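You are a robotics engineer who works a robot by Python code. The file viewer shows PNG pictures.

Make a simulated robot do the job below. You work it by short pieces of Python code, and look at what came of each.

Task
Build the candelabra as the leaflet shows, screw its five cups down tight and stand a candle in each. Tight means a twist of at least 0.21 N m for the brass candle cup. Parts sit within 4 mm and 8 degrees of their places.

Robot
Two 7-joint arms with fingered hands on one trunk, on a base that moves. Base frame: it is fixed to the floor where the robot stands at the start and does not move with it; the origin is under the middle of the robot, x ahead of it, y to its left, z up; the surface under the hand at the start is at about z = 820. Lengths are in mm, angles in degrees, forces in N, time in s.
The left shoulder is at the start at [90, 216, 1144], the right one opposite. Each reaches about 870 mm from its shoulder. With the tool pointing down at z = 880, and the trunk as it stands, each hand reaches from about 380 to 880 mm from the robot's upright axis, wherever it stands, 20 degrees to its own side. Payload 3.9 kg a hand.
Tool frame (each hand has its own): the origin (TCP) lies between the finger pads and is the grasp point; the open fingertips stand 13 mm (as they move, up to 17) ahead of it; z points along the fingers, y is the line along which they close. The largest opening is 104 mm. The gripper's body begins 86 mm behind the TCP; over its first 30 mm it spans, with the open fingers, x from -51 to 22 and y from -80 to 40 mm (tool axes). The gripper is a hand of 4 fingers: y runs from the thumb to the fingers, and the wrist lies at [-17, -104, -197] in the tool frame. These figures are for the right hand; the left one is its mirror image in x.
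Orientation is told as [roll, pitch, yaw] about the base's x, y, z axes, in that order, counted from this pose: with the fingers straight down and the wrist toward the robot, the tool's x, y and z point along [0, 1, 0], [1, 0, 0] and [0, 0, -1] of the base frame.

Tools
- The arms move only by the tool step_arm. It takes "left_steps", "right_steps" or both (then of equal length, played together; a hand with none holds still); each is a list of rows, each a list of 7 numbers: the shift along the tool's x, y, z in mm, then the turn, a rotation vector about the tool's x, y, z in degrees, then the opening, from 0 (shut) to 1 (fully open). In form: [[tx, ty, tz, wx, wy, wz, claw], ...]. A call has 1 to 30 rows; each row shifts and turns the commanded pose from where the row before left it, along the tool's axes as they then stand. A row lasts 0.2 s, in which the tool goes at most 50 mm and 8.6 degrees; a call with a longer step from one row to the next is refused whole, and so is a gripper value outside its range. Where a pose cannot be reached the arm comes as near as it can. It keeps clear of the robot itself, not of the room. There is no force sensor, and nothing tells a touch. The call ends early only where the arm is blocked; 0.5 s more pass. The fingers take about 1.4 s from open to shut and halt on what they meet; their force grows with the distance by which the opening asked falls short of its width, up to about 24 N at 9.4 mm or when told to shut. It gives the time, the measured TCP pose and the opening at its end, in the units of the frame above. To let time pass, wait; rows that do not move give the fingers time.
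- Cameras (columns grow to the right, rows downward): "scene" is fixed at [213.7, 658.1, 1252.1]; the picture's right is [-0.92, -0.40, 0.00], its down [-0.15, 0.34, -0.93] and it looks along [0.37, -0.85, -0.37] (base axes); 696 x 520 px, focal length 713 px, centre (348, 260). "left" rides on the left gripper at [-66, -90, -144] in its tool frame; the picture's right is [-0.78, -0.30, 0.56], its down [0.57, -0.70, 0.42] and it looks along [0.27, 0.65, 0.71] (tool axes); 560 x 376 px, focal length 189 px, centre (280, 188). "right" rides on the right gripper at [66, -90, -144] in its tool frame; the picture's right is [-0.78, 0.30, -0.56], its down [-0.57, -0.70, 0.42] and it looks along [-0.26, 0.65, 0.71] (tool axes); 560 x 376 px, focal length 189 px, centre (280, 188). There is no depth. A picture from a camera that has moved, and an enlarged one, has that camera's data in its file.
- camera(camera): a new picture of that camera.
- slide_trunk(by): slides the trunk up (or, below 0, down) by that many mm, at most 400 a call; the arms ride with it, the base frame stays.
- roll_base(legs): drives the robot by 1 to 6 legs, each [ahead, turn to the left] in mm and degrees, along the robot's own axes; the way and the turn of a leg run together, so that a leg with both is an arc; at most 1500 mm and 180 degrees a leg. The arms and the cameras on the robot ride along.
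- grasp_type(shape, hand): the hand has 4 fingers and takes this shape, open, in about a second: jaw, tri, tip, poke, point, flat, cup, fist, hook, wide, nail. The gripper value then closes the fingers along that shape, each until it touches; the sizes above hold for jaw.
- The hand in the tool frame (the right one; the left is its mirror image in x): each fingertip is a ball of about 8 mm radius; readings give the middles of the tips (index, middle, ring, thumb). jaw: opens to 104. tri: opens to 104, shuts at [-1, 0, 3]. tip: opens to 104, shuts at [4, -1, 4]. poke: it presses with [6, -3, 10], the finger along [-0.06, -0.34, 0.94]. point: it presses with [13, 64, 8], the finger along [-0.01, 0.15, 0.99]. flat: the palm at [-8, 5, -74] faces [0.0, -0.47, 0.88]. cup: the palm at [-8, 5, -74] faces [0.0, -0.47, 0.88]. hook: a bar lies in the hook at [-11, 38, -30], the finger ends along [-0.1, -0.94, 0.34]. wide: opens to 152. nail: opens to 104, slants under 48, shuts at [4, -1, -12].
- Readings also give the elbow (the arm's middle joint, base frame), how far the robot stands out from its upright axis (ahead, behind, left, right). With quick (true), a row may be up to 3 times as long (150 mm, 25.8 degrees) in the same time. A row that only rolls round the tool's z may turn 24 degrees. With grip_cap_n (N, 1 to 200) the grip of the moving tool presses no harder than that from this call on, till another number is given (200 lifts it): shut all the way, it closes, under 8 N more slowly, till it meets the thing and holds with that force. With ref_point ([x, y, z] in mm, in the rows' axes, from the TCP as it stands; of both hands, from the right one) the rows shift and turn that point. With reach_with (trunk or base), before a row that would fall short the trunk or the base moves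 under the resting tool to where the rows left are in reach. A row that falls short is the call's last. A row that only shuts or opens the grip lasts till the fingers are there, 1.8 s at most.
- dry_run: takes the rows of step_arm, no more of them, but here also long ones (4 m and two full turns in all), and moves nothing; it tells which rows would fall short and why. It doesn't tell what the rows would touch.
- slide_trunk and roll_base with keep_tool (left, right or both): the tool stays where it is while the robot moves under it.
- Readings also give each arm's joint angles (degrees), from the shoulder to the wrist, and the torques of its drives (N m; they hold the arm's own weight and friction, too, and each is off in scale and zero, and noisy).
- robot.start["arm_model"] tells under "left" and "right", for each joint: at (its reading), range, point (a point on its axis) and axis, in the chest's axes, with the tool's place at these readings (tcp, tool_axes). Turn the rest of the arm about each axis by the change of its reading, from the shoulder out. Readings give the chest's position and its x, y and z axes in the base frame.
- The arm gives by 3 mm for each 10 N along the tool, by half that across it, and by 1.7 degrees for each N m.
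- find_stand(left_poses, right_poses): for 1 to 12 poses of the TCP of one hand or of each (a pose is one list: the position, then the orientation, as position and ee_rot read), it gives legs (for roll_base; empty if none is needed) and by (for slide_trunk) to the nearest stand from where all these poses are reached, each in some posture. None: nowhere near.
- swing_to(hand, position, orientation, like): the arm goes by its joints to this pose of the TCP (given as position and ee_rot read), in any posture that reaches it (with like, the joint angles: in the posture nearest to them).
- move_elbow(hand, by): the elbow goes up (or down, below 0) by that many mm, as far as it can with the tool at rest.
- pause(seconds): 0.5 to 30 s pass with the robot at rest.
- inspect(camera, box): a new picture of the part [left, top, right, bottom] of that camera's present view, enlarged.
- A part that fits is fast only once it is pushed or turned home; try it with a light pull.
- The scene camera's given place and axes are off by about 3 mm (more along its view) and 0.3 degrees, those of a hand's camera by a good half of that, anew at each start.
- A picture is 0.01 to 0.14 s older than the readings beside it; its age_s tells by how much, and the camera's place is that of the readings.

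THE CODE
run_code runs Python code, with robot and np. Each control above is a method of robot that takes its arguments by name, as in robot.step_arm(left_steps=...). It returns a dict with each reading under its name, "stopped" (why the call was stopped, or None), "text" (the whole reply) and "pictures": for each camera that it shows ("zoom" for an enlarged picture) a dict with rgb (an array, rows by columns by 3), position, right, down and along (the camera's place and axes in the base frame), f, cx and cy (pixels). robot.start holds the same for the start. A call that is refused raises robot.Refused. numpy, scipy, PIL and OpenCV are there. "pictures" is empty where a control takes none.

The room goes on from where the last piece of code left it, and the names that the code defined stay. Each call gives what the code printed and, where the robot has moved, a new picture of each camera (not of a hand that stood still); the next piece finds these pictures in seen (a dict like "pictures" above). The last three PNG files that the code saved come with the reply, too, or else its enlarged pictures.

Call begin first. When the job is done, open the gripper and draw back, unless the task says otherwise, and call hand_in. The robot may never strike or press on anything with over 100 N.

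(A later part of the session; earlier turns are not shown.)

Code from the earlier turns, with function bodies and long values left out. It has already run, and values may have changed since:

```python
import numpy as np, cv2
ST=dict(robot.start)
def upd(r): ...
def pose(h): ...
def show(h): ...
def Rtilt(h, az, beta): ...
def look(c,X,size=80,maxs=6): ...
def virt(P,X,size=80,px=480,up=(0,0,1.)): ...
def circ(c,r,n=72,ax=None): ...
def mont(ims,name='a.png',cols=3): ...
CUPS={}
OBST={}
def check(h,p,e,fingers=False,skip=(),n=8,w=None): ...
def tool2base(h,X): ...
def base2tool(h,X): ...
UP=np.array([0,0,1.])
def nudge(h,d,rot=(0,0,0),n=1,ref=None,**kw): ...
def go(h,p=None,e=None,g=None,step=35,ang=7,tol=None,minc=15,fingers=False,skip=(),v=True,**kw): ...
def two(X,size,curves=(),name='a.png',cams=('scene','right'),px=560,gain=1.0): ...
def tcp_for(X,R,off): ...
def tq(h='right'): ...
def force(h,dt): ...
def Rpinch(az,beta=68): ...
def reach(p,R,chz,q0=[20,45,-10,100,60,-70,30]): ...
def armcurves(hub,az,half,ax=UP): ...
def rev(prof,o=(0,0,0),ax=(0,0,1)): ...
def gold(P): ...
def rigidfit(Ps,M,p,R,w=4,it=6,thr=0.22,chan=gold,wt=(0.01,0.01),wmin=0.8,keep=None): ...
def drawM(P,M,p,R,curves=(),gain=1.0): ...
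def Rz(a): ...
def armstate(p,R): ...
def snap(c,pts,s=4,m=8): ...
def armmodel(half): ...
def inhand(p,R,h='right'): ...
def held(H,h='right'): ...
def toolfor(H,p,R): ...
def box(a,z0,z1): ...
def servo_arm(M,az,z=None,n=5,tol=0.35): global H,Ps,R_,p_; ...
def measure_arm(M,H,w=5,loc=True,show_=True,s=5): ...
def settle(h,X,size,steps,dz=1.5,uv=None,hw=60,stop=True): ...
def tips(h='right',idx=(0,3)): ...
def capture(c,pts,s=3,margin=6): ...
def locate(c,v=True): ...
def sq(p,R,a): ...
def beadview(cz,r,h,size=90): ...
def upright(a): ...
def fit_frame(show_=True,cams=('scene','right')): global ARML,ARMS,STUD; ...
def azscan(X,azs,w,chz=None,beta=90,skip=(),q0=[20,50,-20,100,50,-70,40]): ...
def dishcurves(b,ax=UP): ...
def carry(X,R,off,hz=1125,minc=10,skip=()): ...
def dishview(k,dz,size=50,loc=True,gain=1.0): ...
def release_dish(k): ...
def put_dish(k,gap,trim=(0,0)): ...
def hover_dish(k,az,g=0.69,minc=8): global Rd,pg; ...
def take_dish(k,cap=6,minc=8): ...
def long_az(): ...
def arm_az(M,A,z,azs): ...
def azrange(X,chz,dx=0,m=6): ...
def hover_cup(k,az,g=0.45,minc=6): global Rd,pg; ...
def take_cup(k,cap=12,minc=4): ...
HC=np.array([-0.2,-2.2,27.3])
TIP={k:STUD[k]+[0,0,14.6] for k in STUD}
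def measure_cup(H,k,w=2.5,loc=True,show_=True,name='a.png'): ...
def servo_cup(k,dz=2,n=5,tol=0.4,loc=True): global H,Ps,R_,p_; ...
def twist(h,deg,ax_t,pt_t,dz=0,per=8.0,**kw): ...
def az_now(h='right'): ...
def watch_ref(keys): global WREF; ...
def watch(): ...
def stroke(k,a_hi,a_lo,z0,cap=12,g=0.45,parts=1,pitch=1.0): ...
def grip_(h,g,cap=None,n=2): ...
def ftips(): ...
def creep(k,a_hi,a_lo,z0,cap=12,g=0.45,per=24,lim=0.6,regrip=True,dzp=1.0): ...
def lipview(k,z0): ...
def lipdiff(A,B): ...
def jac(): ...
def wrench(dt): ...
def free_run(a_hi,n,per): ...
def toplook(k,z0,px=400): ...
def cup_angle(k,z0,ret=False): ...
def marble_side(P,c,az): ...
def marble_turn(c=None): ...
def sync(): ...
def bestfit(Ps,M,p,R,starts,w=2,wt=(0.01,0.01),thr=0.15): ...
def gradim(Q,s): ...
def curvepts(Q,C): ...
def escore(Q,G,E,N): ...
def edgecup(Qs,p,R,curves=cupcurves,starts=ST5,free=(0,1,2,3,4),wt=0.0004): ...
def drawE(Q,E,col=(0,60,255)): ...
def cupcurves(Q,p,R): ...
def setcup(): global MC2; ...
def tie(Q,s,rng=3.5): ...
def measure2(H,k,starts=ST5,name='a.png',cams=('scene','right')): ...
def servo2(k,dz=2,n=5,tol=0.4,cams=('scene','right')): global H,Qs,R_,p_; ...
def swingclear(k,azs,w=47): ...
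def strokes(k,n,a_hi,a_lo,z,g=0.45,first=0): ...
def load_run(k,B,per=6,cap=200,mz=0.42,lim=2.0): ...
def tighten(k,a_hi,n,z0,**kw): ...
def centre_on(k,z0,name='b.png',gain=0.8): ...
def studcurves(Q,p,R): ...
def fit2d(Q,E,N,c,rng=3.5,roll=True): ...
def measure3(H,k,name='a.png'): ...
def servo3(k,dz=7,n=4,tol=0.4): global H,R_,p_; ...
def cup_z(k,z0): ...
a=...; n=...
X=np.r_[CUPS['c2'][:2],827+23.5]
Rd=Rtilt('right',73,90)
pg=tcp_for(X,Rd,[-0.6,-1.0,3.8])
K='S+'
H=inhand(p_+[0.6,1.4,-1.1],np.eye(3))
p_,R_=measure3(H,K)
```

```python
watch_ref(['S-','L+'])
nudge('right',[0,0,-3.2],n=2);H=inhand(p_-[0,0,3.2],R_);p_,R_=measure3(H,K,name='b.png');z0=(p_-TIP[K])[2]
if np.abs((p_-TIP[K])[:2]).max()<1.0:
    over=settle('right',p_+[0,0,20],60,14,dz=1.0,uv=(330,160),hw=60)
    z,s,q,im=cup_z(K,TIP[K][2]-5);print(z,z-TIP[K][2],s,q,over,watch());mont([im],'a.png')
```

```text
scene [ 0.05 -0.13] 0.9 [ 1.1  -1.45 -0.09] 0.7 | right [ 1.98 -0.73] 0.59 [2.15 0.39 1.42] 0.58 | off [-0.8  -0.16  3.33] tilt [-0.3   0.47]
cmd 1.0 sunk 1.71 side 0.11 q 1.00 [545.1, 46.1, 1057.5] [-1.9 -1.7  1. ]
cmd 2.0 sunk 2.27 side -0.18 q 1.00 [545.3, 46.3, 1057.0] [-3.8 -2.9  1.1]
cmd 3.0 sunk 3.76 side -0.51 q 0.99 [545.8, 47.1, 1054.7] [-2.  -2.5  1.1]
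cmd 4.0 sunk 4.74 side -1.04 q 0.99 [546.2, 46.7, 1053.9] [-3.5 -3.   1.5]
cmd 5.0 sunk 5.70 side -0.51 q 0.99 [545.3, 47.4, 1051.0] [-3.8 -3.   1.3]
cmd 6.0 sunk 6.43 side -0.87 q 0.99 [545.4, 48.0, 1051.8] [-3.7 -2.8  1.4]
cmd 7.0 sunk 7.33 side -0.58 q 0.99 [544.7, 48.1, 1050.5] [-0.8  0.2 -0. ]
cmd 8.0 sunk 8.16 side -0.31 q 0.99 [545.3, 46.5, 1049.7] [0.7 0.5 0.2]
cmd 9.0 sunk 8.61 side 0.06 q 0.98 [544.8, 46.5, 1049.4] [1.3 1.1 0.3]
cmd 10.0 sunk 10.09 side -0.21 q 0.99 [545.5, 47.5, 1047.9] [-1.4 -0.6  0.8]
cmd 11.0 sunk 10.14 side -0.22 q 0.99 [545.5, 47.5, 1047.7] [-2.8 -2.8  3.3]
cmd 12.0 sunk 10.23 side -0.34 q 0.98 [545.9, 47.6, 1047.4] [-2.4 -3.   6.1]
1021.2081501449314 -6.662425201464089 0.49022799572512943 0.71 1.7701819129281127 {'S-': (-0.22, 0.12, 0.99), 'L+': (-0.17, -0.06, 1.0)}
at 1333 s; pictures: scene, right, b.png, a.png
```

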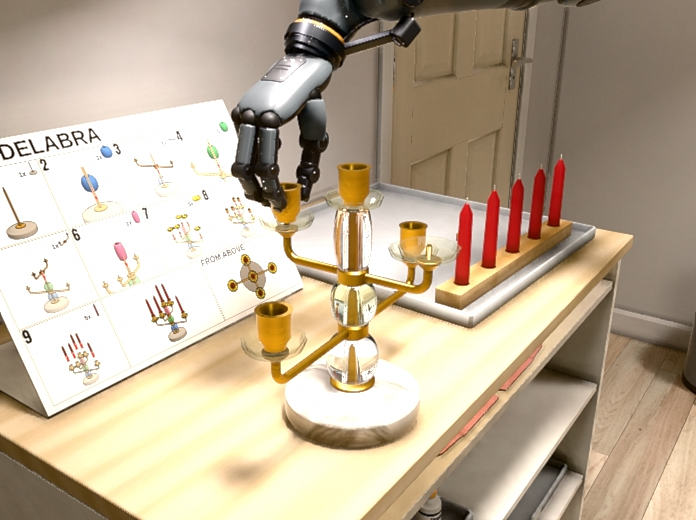

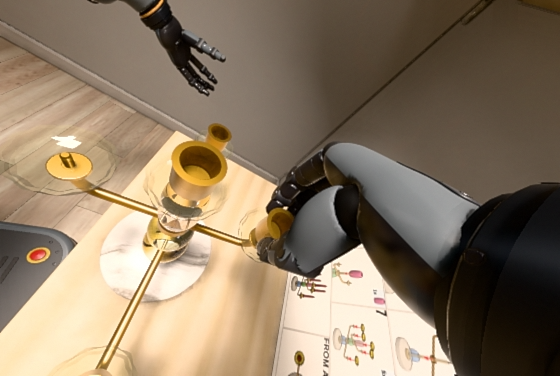

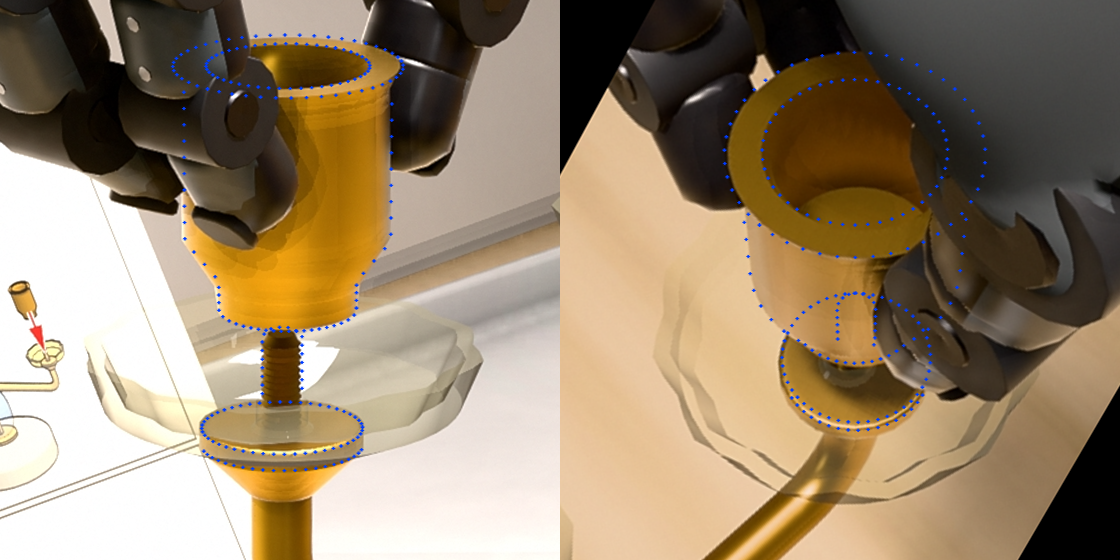

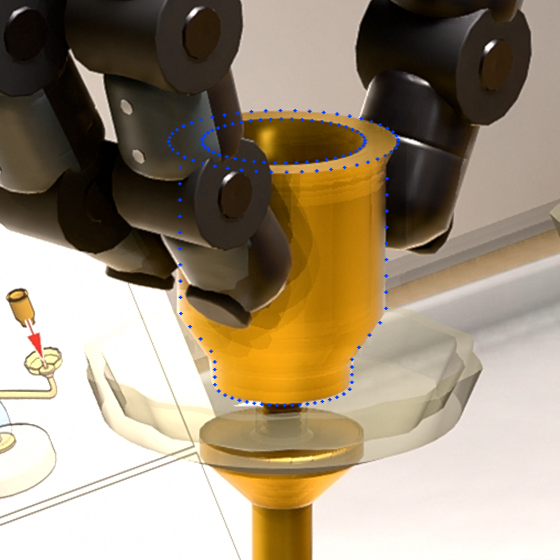

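```python
R=pose('right')[1];AXT=R.T@UP;PTT=np.array([-1.0,0.0,7.0]);print(AXT,base2tool('right',TIP[K]+[0,0,13]))
ims=[]
for i in range(2):
    twist('right',-30,AXT,PTT,-0.1,per=6);z,s,q,im=cup_z(K,1021);print(az_now(),tool2base('right',PTT),z,s,q,watch());ims.append(im)
swingclear(K,range(100,221,15),w=44)
X=(STUD[K]+STUD['C'])/2+[0,0,30]
mont([im,virt(look('scene',X,170),X,160,560)['rgb']],'a.png')
```

```text
[ 0.02  0.   -1.  ] [-0.27  1.56  6.52]
130.3052371736637 [ 546.45   46.89 1041.98] 1021.1767111082928 0.08737961526312754 0.92 {'S-': (-0.3, 0.12, 0.97), 'L+': (-0.21, -0.1, 0.98)}
100.50279325149933 [ 546.16   47.51 1040.57] 1021.0530037772555 0.15544474627214935 0.94 {'S-': (-0.37, 0.15, 0.98), 'L+': (-0.34, -0.17, 0.94)}
100 err 0.0 [ 43  27 -65 104  17 -77  69] 10 thumb dishC
115 err 0.0 [ 45  32 -65 105  25 -67  55] 16 thumb dishC
130 err 0.0 [ 47  36 -65 105  36 -59  39] 24 thumb dishC
145 err 0.1 [ 50  38 -65 104  51 -53  19] 32 thumb dishC
160 err 0.1 [ 53  37 -63  99  67 -52  -4] 41 thumb dishC
175 err 0.1 [ 55  35 -60  93  81 -58 -27] 35 index dishC
190 err 0.1 [ 57  30 -58  84  91 -66 -47] 26 index dishC
205 err 0.0 [ 60  25 -57  75  97 -76 -64] 18 index dishC
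220 err 0.1 [ 65  19 -57  64 100 -85 -80] 10 index dishC
at 1336 s; pictures: scene, right, a.png
```

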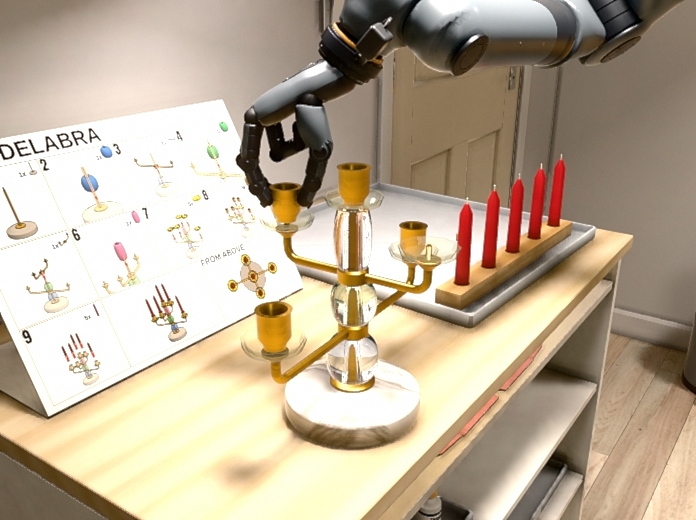

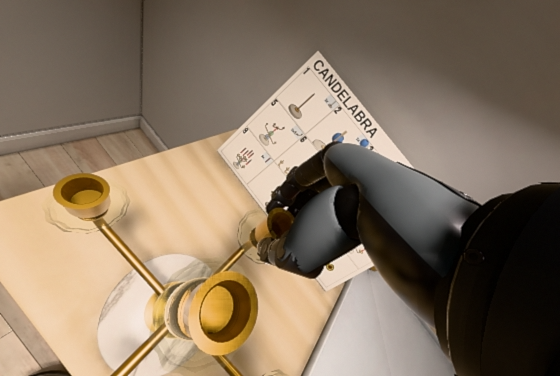

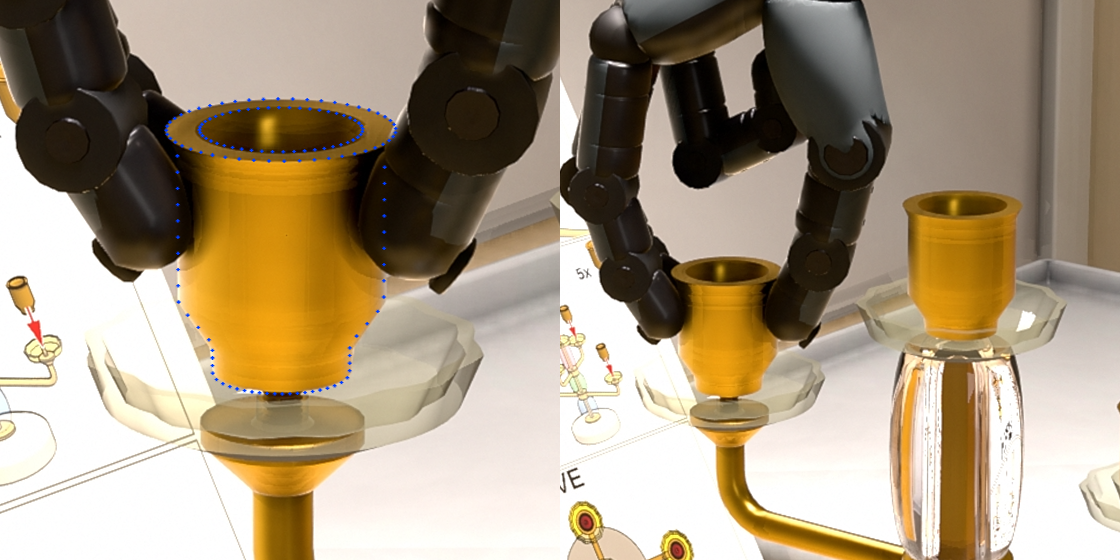

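```python
twist('right',12,AXT,PTT,0,per=6);grip_('right',0.40);nudge('right',[0,0,1.0])
im0=virt(look('scene',X,170),X,160,560)['rgb'];imr=virt(look('right',X,170),X,160,560)['rgb']
twist('right',205-az_now(),AXT,PTT,0);print(watch())
im1=virt(look('scene',X,170),X,160,560)['rgb'];imr1=virt(look('right',X,170),X,160,560)['rgb']
mont([im0,imr,im1,imr1],'a.png',2)
```

```text
{'S-': (-0.36, 0.17, 0.98), 'L+': (-0.37, -0.14, 1.0)}
at 1342 s; pictures: scene, right, a.png
```

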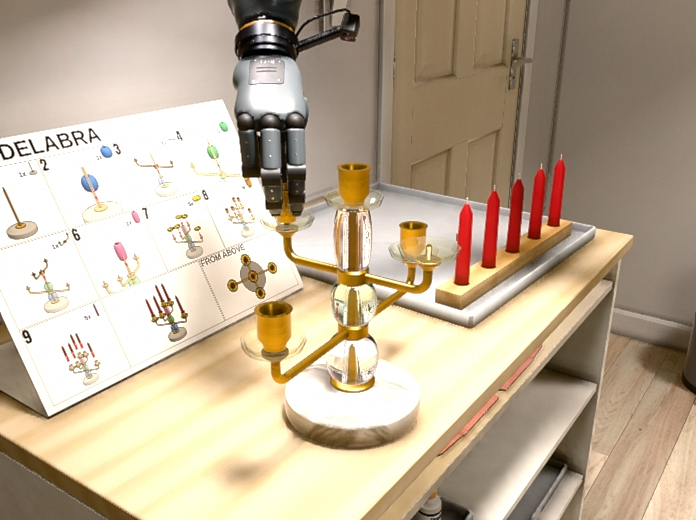

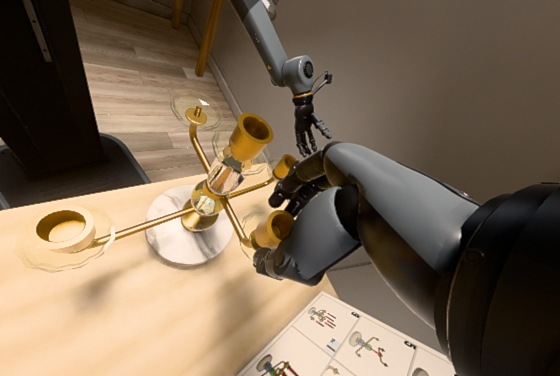

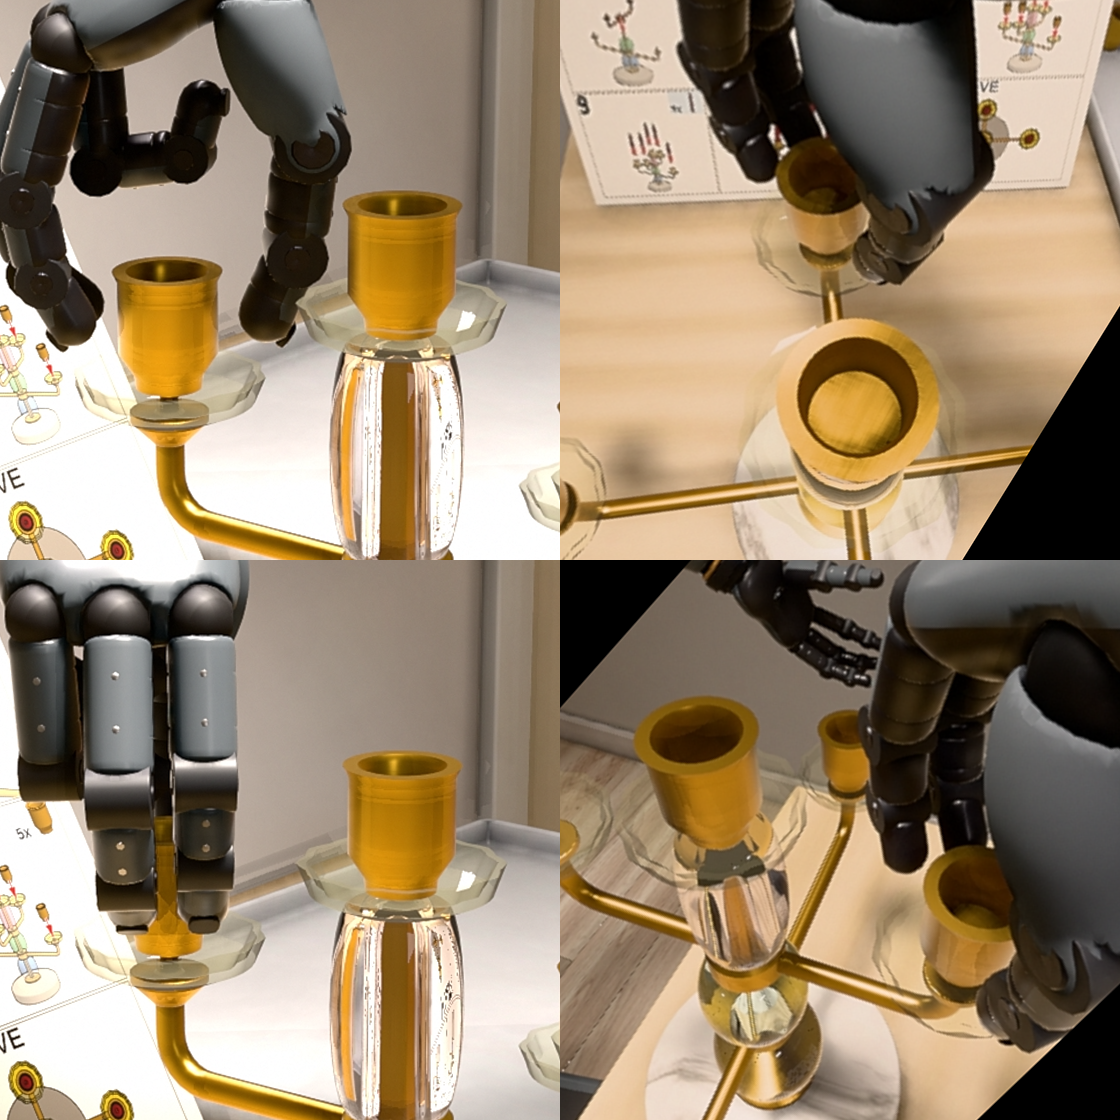

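```python
z=strokes(K,6,215,112,z,g=0.40)
```

```text
t 1348 az 112 ax [ 547.    48.1 1040.2] w [23.6, 21.8] z 1021.04 side 0.67 0.93 tq [-1.29 -0.44  0.02] {'S-': (-0.69, 0.47, 0.98), 'L+': (-0.82, -0.37, 0.96)}
t 1358 az 112 ax [ 548.7   46.9 1041.1] w [21.2, 20.2] z 1021.04 side 1.29 0.94 tq [-0.69 -0.05  0.12] {'S-': (-1.06, 0.9, 0.97), 'L+': (-1.52, -0.62, 0.95)}
t 1368 az 112 ax [ 547.1   47.  1040. ] w [25.8, 22.4] z 1020.81 side 1.58 0.94 tq [-0.92  0.57  0.16] {'S-': (-1.18, 1.09, 0.97), 'L+': (-1.68, -0.68, 0.96)}
t 1378 az 112 ax [ 549.8   46.4 1040.4] w [21.9, 20.4] z 1020.67 side 1.89 0.94 tq [-0.4   0.55  0.16] {'S-': (-1.34, 1.26, 0.97), 'L+': (-1.91, -0.8, 0.96)}
t 1388 az 112 ax [ 548.8   46.3 1040. ] w [22.6, 21.7] z 1020.46 side 2.21 0.94 tq [-0.38  0.78  0.2 ] {'S-': (-1.54, 1.43, 0.97), 'L+': (-2.23, -0.93, 0.96)}
t 1397 az 112 ax [ 548.8   45.9 1039.8] w [23.1, 20.4] z 1020.25 side 2.21 0.94 tq [-0.94  0.84  0.28] {'S-': (-1.57, 1.48, 0.98), 'L+': (-2.31, -0.95, 0.96)}
[ 65.  40. -87. 107.  30. -58.  78.] [341.3, -337.1, 1313.5]
at 1397 s; pictures: scene, right, a.png
```

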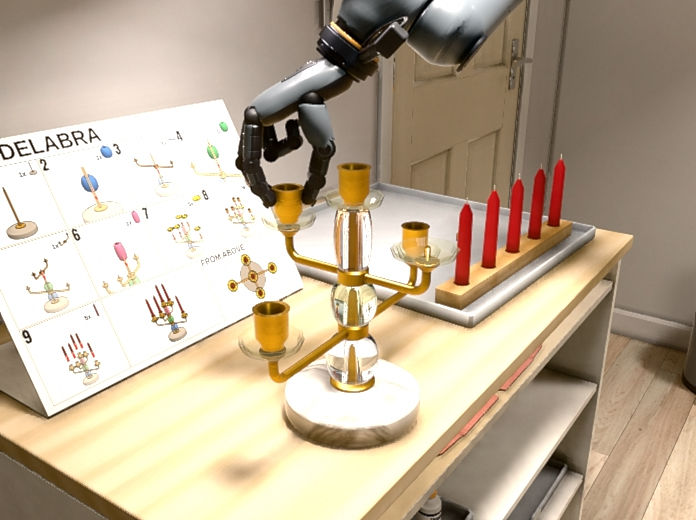

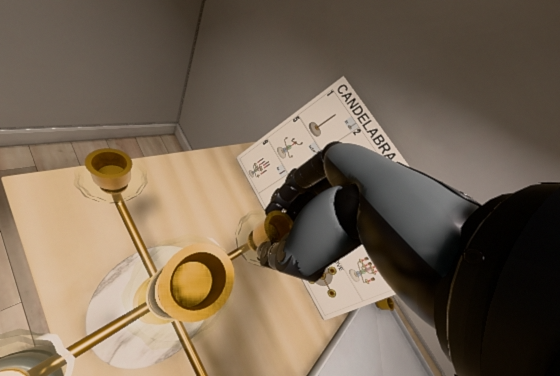

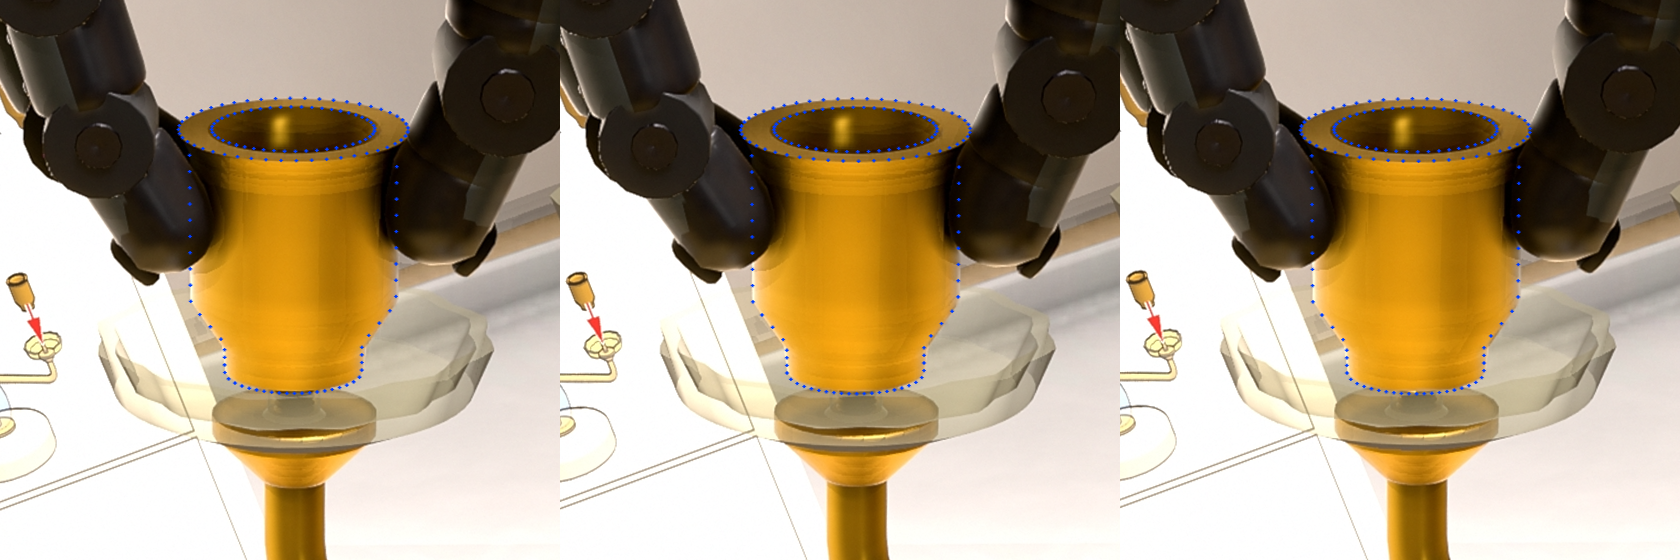

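```python
grip_('right',0.40);twist('right',160-az_now(),AXT,PTT,0);r=upd(robot.move_elbow(hand='right',by=-50));show('right')
STUD[K]=STUD[K]+[-0.6,-3.5,0];sync()
p=centre_on(K,1019.4,gain=0.8);nudge('right',[0,0.5,-1]);print(marble_turn()[:3])
z=strokes(K,6,215,112,p[2],g=0.40)
```

```text
right [ 545.    47.6 1045.9] [ 1.3 -0.2 70.1] w 42.1 q [ 70.9  43.8 -85.1 101.1  76.2 -35.8   4.1] elb [ 346.7 -343.7 1346.1] t 1402.3
cup [ 546.24   45.15 1019.25] [np.float64(-1.487), np.float64(-1.487)] hand axis [ 545.8    47.34 1038.88] shift [ 0.45 -2.18  0.  ]
(np.float64(-1.9000000000000001), np.int64(0), np.float32(0.9931839))
t 1411 az 112 ax [ 547.5   44.8 1039. ] w [21.2, 20.9] z 1018.96 side 0.04 0.93 tq [-1.13  0.67  0.15] {'S-': (-1.6, 1.46, 0.97), 'L+': (-2.33, -0.96, 0.96)}
t 1421 az 112 ax [ 548.    45.7 1037.8] w [21.2, 18.3] z 1018.86 side 0.29 0.93 tq [-0.75  0.32  0.14] {'S-': (-1.72, 1.55, 0.94), 'L+': (-2.66, -1.08, 0.96)}
t 1431 az 112 ax [ 546.5   45.3 1037.2] w [22.8, 21.4] z 1018.48 side 0.28 0.93 tq [-0.81  0.48  0.18] {'S-': (-1.71, 1.51, 0.96), 'L+': (-2.61, -1.05, 0.96)}
t 1441 az 112 ax [ 547.9   44.5 1037.7] w [20.6, 19.7] z 1018.25 side 0.28 0.93 tq [-0.76  0.68  0.23] {'S-': (-1.69, 1.53, 0.96), 'L+': (-2.6, -1.05, 0.96)}
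t 1451 az 112 ax [ 548.8   45.8 1038.3] w [24.3, 21.2] z 1017.98 side 0.41 0.93 tq [-0.74  0.52  0.11] {'S-': (-1.69, 1.54, 0.96), 'L+': (-2.61, -1.06, 0.96)}
t 1460 az 112 ax [ 548.    44.  1036.4] w [20.4, 19.7] z 1017.66 side 0.27 0.94 tq [-0.81  0.62  0.22] {'S-': (-1.64, 1.54, 0.97), 'L+': (-2.52, -1.02, 0.96)}
[ 75.  42. -98. 108.  32. -52.  87.] [355.7, -325.5, 1357.7]
at 1460 s; pictures: scene, b.png, a.png
```

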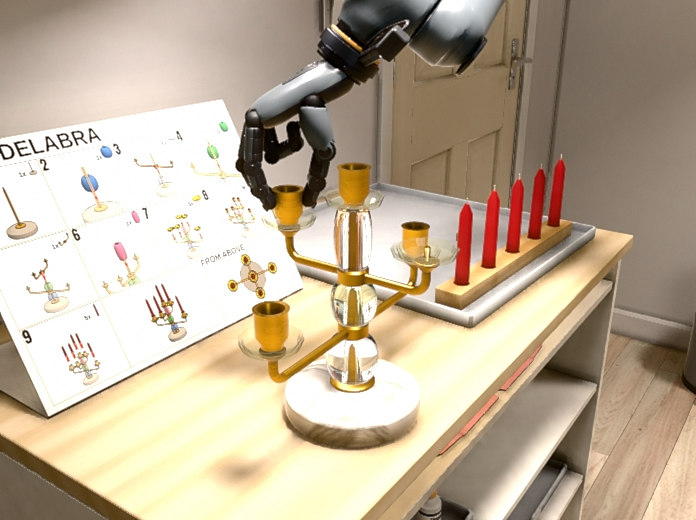

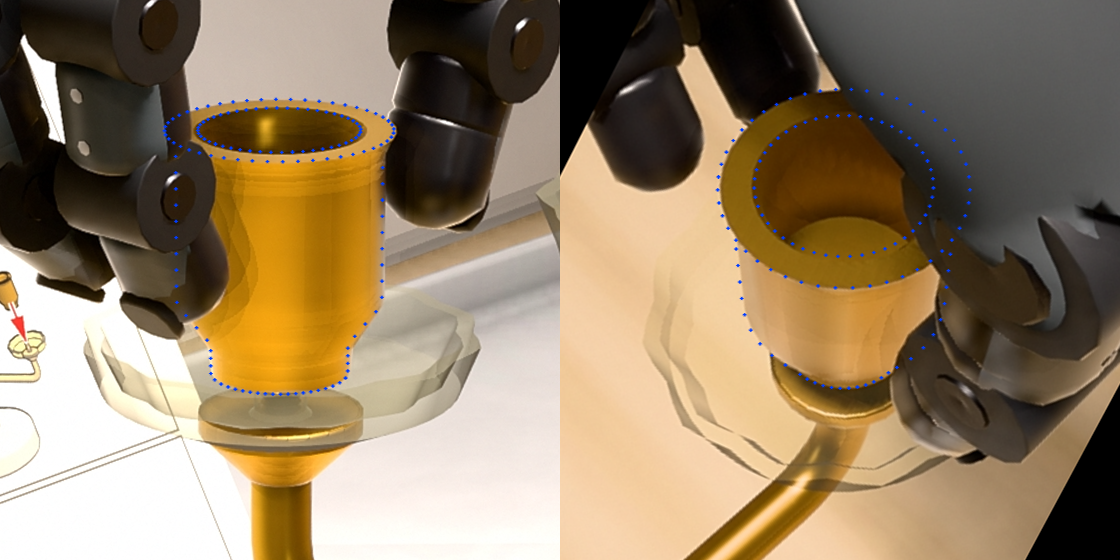

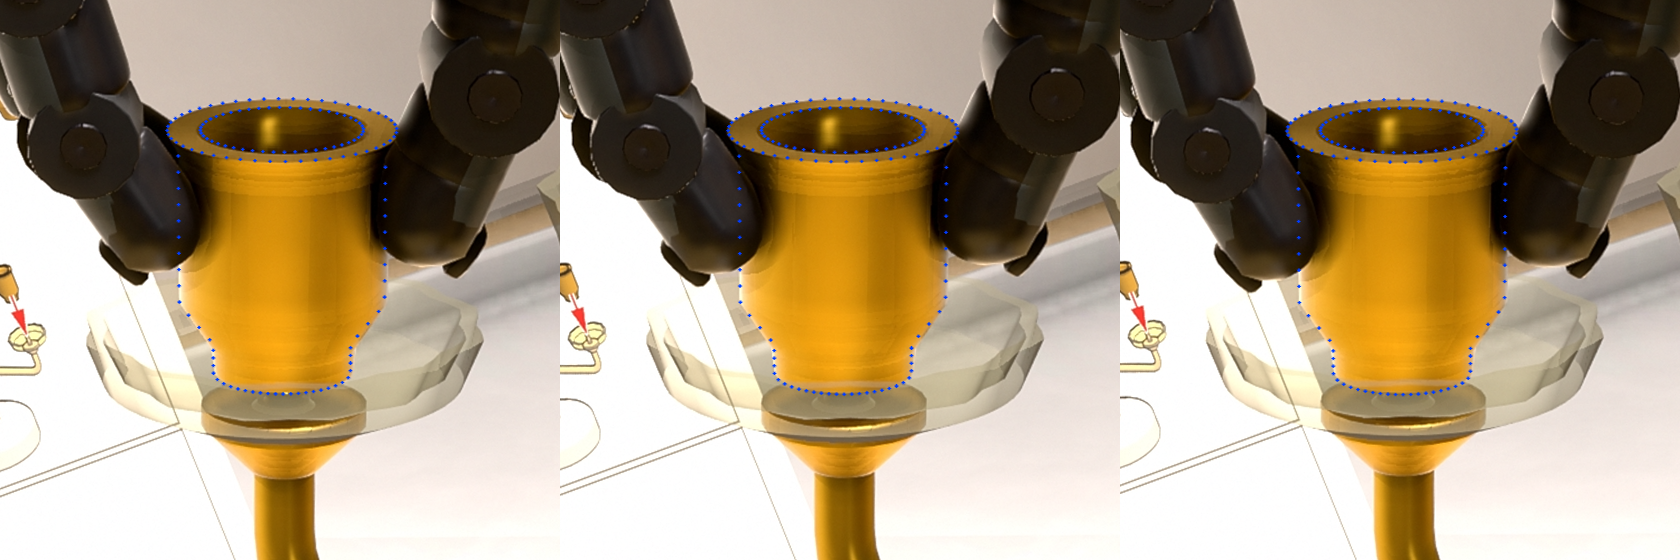

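```python
src=open('lib11.py').read();i=src.rindex('def load_run');j=src.index('def tighten')
open('lib11.py','a').write('\n'+src[i:j].replace("grip_('right',0.45)","grip_('right',0.40)"))
exec(open('lib11.py').read())
z=strokes(K,1,215,112,z,g=0.40)
grip_('right',0.40);twist('right',160-az_now(),AXT,PTT,0);r=upd(robot.move_elbow(hand='right',by=-70));PTT=np.array([0.3,0,7.0])
p=centre_on(K,1017.3,gain=0.8)
watch_ref(['S-','L+'])
why,Ms=tighten(K,205,12,1017.1,mz=0.38)
```

```text
t 1470 az 112 ax [ 547.7   44.7 1036.1] w [22.2, 20.8] z 1017.31 side 0.05 0.94 tq [-0.86  0.64  0.2 ] {'S-': (-1.59, 1.45, 0.98), 'L+': (-2.34, -0.96, 0.96)}
[ 75.  41. -97. 108.  32. -53.  86.] [354.2, -329.8, 1359.5]
cup [ 545.83   46.07 1017.51] [np.float64(-1.517), np.float64(-1.517)] hand axis [ 545.26   45.84 1038.31] shift [0.56 0.23 0.  ]
tips [  8.4  16.6 -11.5  15.4   0.4 -22.1]
az 199 F [ 0.5 -1.4 -0. ] Mz -0.02 d7 0.00 [  8.   15.5 -11.5  15.4  -2.1 -22. ] mv 0.01
az 193 F [-0.5  0.4 -0.2] Mz 0.08 d7 -0.05 [  8.   15.5 -11.5  15.4  -2.1 -22. ] mv 0.01
az 187 F [-0.  -0.2  1.9] Mz 0.05 d7 -0.02 [  8.   15.5 -11.5  15.4  -0.1 -22.4] mv 0.05
az 181 F [-1.6 -2.2  3.1] Mz -0.14 d7 0.17 [  8.   15.5 -11.5  15.4  -0.1 -22.4] mv 0.07
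az 175 F [-0.7 -1.4  0.5] Mz -0.01 d7 0.01 [  8.   15.5 -10.9  14.1  -0.1 -22.4] mv 0.09
az 169 F [-1.2 -1.1  2.2] Mz 0.06 d7 -0.01 [  8.   15.5 -10.2  15.2  -0.1 -22.4] mv 0.14
az 163 F [-1.8  0.6  2.4] Mz -0.12 d7 0.19 [  8.   15.5 -10.2  15.2  -0.1 -22.4] mv 0.18
az 157 F [-2.8  0.2  1.1] Mz -0.09 d7 0.16 [  8.   15.5 -10.2  15.2  -1.1 -22.3] mv 0.15
az 151 F [-1.5 -0.2  1.9] Mz -0.07 d7 0.11 [  8.   15.5 -10.2  15.2  -1.1 -22.3] mv 0.16
az 145 F [-1.4  0.4  0. ] Mz -0.11 d7 0.12 [  8.   15.5 -10.2  15.2  -1.1 -22.3] mv 0.16
az 139 F [-4.4 -1.6  3.5] Mz -0.15 d7 0.18 [  8.   15.5 -10.2  15.2  -1.1 -22.3] mv 0.16
az 133 F [-1.1  1.5  0.1] Mz -0.12 d7 0.17 [  8.   15.5 -10.2  15.2   0.8 -21.9] mv 0.20
z 1017.58 side 0.38 0.97 {'S-': (-0.16, 0.2, 0.98), 'L+': (-0.22, -0.08, 0.98)} [ 76.  45. -98. 107.  41. -37.  62.]
at 1499 s; pictures: scene, right, b.png, a.png
```

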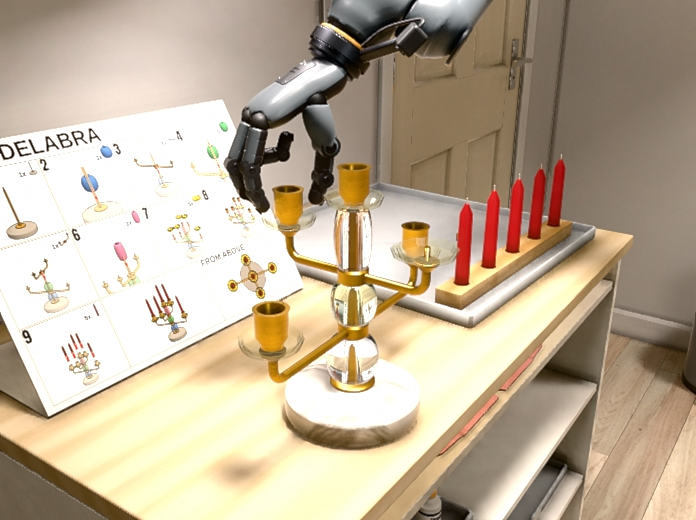

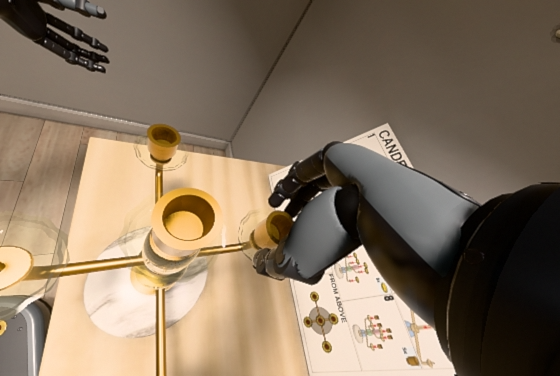

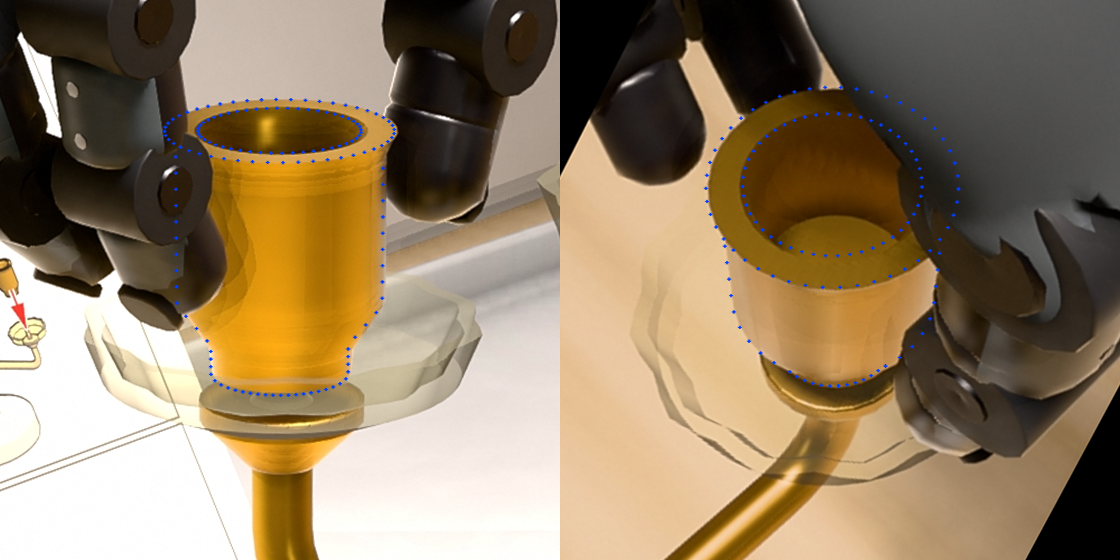

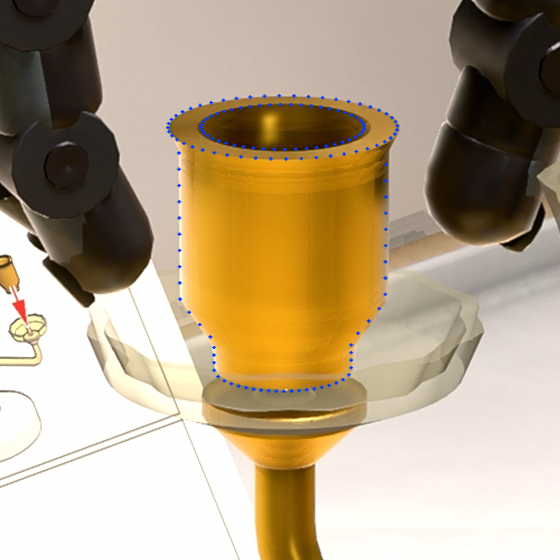

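```python
why,Ms=tighten(K,205,12,1017.2,mz=0.38)
```

```text
tips [  8.1  15.7 -10.9  14.    0.3 -23.6]
az 199 F [0.  0.1 0.2] Mz 0.04 d7 -0.04 [  8.4  14.5 -10.9  14.   -1.2 -24.1] mv 0.03
az 193 F [ 0.4  0.1 -0.8] Mz -0.15 d7 0.10 [  8.4  14.5 -10.9  14.   -1.  -24.6] mv 0.04
az 187 F [-1.1 -0.6 -0.1] Mz -0.09 d7 0.10 [  8.4  14.5 -10.9  14.   -1.  -24.6] mv 0.07
az 181 F [-0.   0.8 -1.3] Mz -0.05 d7 0.04 [  8.4  14.5 -10.9  14.   -1.1 -22.9] mv 0.14
az 175 F [-1.7 -0.8  2.1] Mz -0.20 d7 0.22 [  8.4  14.5 -11.4  14.9  -1.1 -22.9] mv 0.19
az 169 F [-2.5 -0.8  2.1] Mz -0.05 d7 0.12 [  8.4  14.5 -11.4  14.9  -1.1 -22.9] mv 0.28
az 163 F [-0.5 -1.5  1.2] Mz -0.14 d7 0.11 [  8.4  14.5 -11.4  14.9  -1.1 -22.9] mv 0.36
az 157 F [-1.6 -1.1 -0.3] Mz -0.16 d7 0.14 [  8.4  14.5 -11.4  14.9  -1.1 -22.9] mv 0.48
az 151 F [-2.7 -2.5  1.2] Mz -0.22 d7 0.18 [  8.4  14.5 -10.8  15.   -1.1 -22.9] mv 0.57
az 146 F [-2.8 -1.   0.1] Mz -0.13 d7 0.13 [  8.4  14.5 -10.8  15.   -1.1 -22.9] mv 0.68
az 140 F [-3.8 -2.   1. ] Mz -0.32 d7 0.26 [  8.4  14.5 -10.8  15.   -1.1 -22.9] mv 0.75
az 133 F [-2.4 -1.1 -1.6] Mz -0.27 d7 0.19 [  8.4  14.5 -10.8  15.    0.2 -22.8] mv 0.76
z 1017.69 side 1.06 0.97 {'S-': (-0.69, 0.49, 0.98), 'L+': (-0.94, -0.42, 0.98)} [  80.   44. -102.  106.   41.  -35.   65.]
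at 1524 s; pictures: scene, a.png
```

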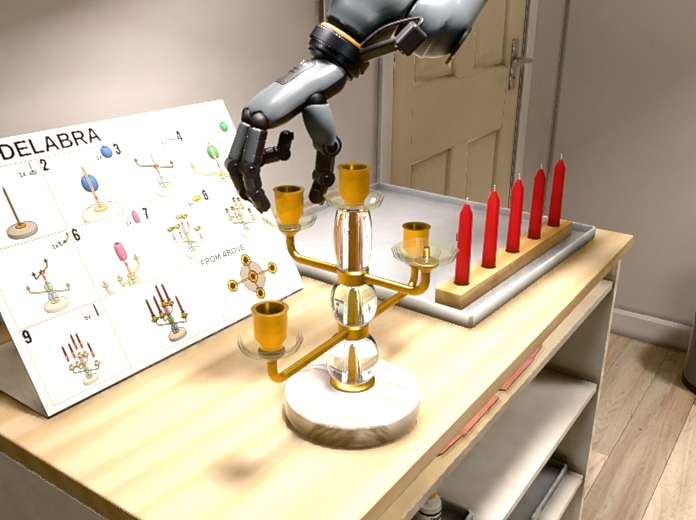

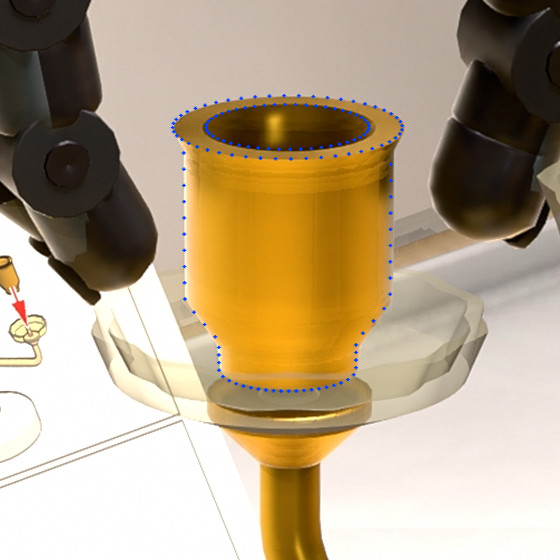

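```python
nudge('right',[0.3,-1.8,0]);r=upd(robot.move_elbow(hand='right',by=-40))
why,Ms=tighten(K,198,9,1017.5,mz=0.36);print(marble_turn()[:3])
```

```text
tips [  8.1  17.1 -11.3  15.8   0.2 -21.6]
az 192 F [3.  1.  0.5] Mz -0.20 d7 0.06 [  8.1  17.1 -10.9  15.1  -2.2 -21.4] mv 0.05
az 187 F [1.8 0.9 0.4] Mz -0.30 d7 0.18 [  8.1  17.1 -10.6  16.9  -3.5 -21.4] mv 0.06
az 181 F [1.1 0.3 1.4] Mz -0.22 d7 0.15 [  8.1  17.1 -10.6  16.9  -2.1 -21.5] mv 0.04
az 175 F [0.3 0.5 2.1] Mz -0.21 d7 0.19 [  8.1  17.1 -11.1  15.1  -2.1 -21.5] mv 0.01
az 169 F [1.9 1.3 0.8] Mz -0.25 d7 0.17 [  8.1  17.1 -11.1  15.1  -1.  -21.5] mv 0.03
az 163 F [1.  0.9 0. ] Mz -0.27 d7 0.19 [  8.1  17.1 -11.1  15.1   0.2 -21.7] mv 0.06
az 157 F [ 2.2  2.2 -2.2] Mz -0.36 d7 0.26 [  8.1  17.1 -11.1  15.1   0.2 -21.7] mv 0.10
az 151 F [0.2 1.  0.3] Mz -0.38 d7 0.33 [  8.9  16.5 -10.8  15.5   0.2 -21.7] mv 0.19
stop: torque
z 1017.64 side 1.15 0.96 {'S-': (-0.74, 0.5, 0.98), 'L+': (-1.11, -0.45, 1.0)} [  89.   43. -110.  103.   62.  -20.   39.]
(np.float64(-1.9000000000000001), np.int64(0), np.float32(0.9933521))
at 1545 s; pictures: scene, right, a.png
```

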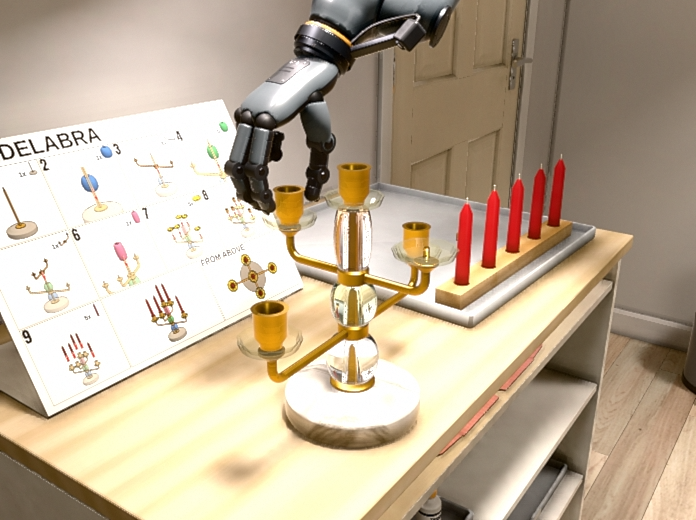

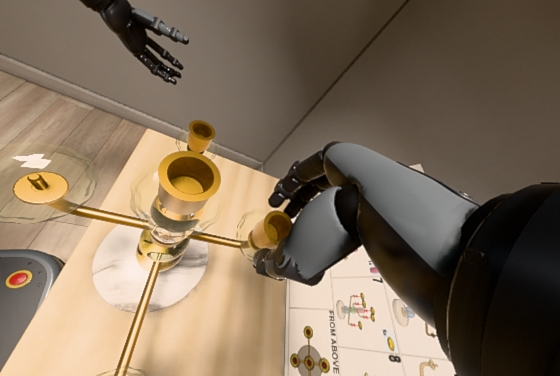

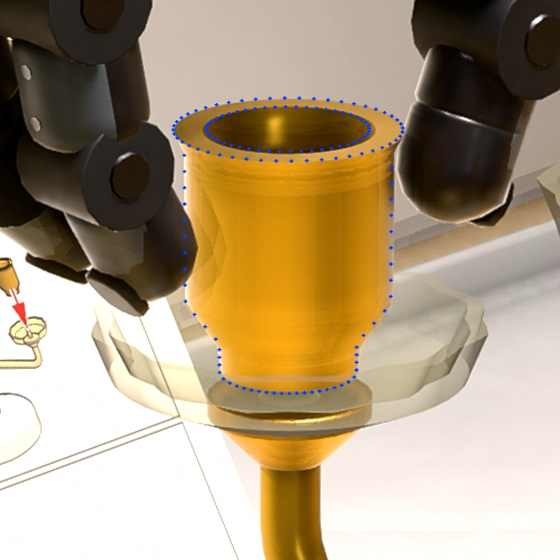

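```python
go('right',pose('right')[0]+[0,0,45],step=10,minc=None,v=False)
OBST['cupS+']=0;sync()
go('right',np.r_[pose('right')[0][:2],1150],fingers=True,minc=10)
go('right',[500,10,1150],Rtilt('right',115,90),fingers=True,minc=10)
r=upd(robot.move_elbow(hand='right',by=-120));show('right')
fit_frame();sync()
for chz in [1150,1125,1100]:
    print(chz,'c1',azscan(np.r_[CUPS['c1'][:2],854.3],range(85,111,5),47,chz=chz,skip=('c1',)))
    print(chz,'c1 hi',azscan(np.r_[CUPS['c1'][:2],900],range(85,111,5),47,chz=chz,skip=('c1',)))
```

```text
right [ 544.8   44.  1150. ] err [ 1.  -0.2  0. ] [0. 0. 0.] w 41.4 q [ 104   50 -108  111   84  -24   29] clear 74 thumb cupC
right [ 501.4   10.  1147.8] err [-1.4  0.   2.2] [ 0.1  0.3 -0.1] w 41.4 q [  96   57 -105  128   43  -52   88] clear 64 thumb cupC
right [ 501.    10.4 1147.4] [-0.2 -0.2 25. ] w 41.4 q [ 68.5  54.  -78.1 128.   40.5 -67.8  72.6] elb [ 323.9 -387.8 1360.3] t 1550.9
hub [466.    60.57 927.58] az 79.6 tilt [-0.39  0.22] (259, 0.06)
hub [465.87  60.84 987.68] az 167.2 tilt [-0.29 -0.32] (312, 0.12)
{'L+': array([489.23, 188.54, 953.05]), 'L-': array([442.41, -67.21, 953.72]), 'S-': array([ 386.76,   78.65, 1013.18]), 'S+': array([ 544.72,   42.74, 1013.79]), 'C': array([ 466.4 ,   60.75, 1048.8 ])}
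1150 c1 85:ok m29 c14(cam) | 90:ok m26 c23(cam) | 95:ok m21 c33(cam) | 100:X m19 c43(cam) | 105:X m19 c53(cam) | 110:X m19 c63(cam)
1150 c1 hi 85:ok m36 c25(cam) | 90:ok m34 c34(cam) | 95:ok m30 c44(cam) | 100:ok m24 c53(cam) | 105:X m20 c62(cam) | 110:X m19 c71(cam)
1125 c1 85:ok m34 c14(cam) | 90:ok m31 c23(cam) | 95:ok m27 c33(cam) | 100:ok m21 c43(cam) | 105:X m19 c53(cam) | 110:X m19 c63(cam)
1125 c1 hi 85:ok m38 c25(cam) | 90:ok m36 c34(cam) | 95:ok m33 c44(cam) | 100:ok m28 c53(cam) | 105:ok m20 c62(cam) | 110:X m19 c71(cam)
1100 c1 85:ok m37 c14(cam) | 90:ok m35 c20(fore) | 95:ok m31 c26(fore) | 100:ok m25 c39(fore) | 105:X m20 c52(fore) | 110:X m19 c54(fore)
1100 c1 hi 85:ok m39 c25(cam) | 90:ok m38 c34(cam) | 95:ok m35 c40(upper) | 100:ok m30 c48(upper) | 105:ok m21 c62(cam) | 110:X m19 c71(cam)
at 1551 s; pictures: scene, right, a.png
```

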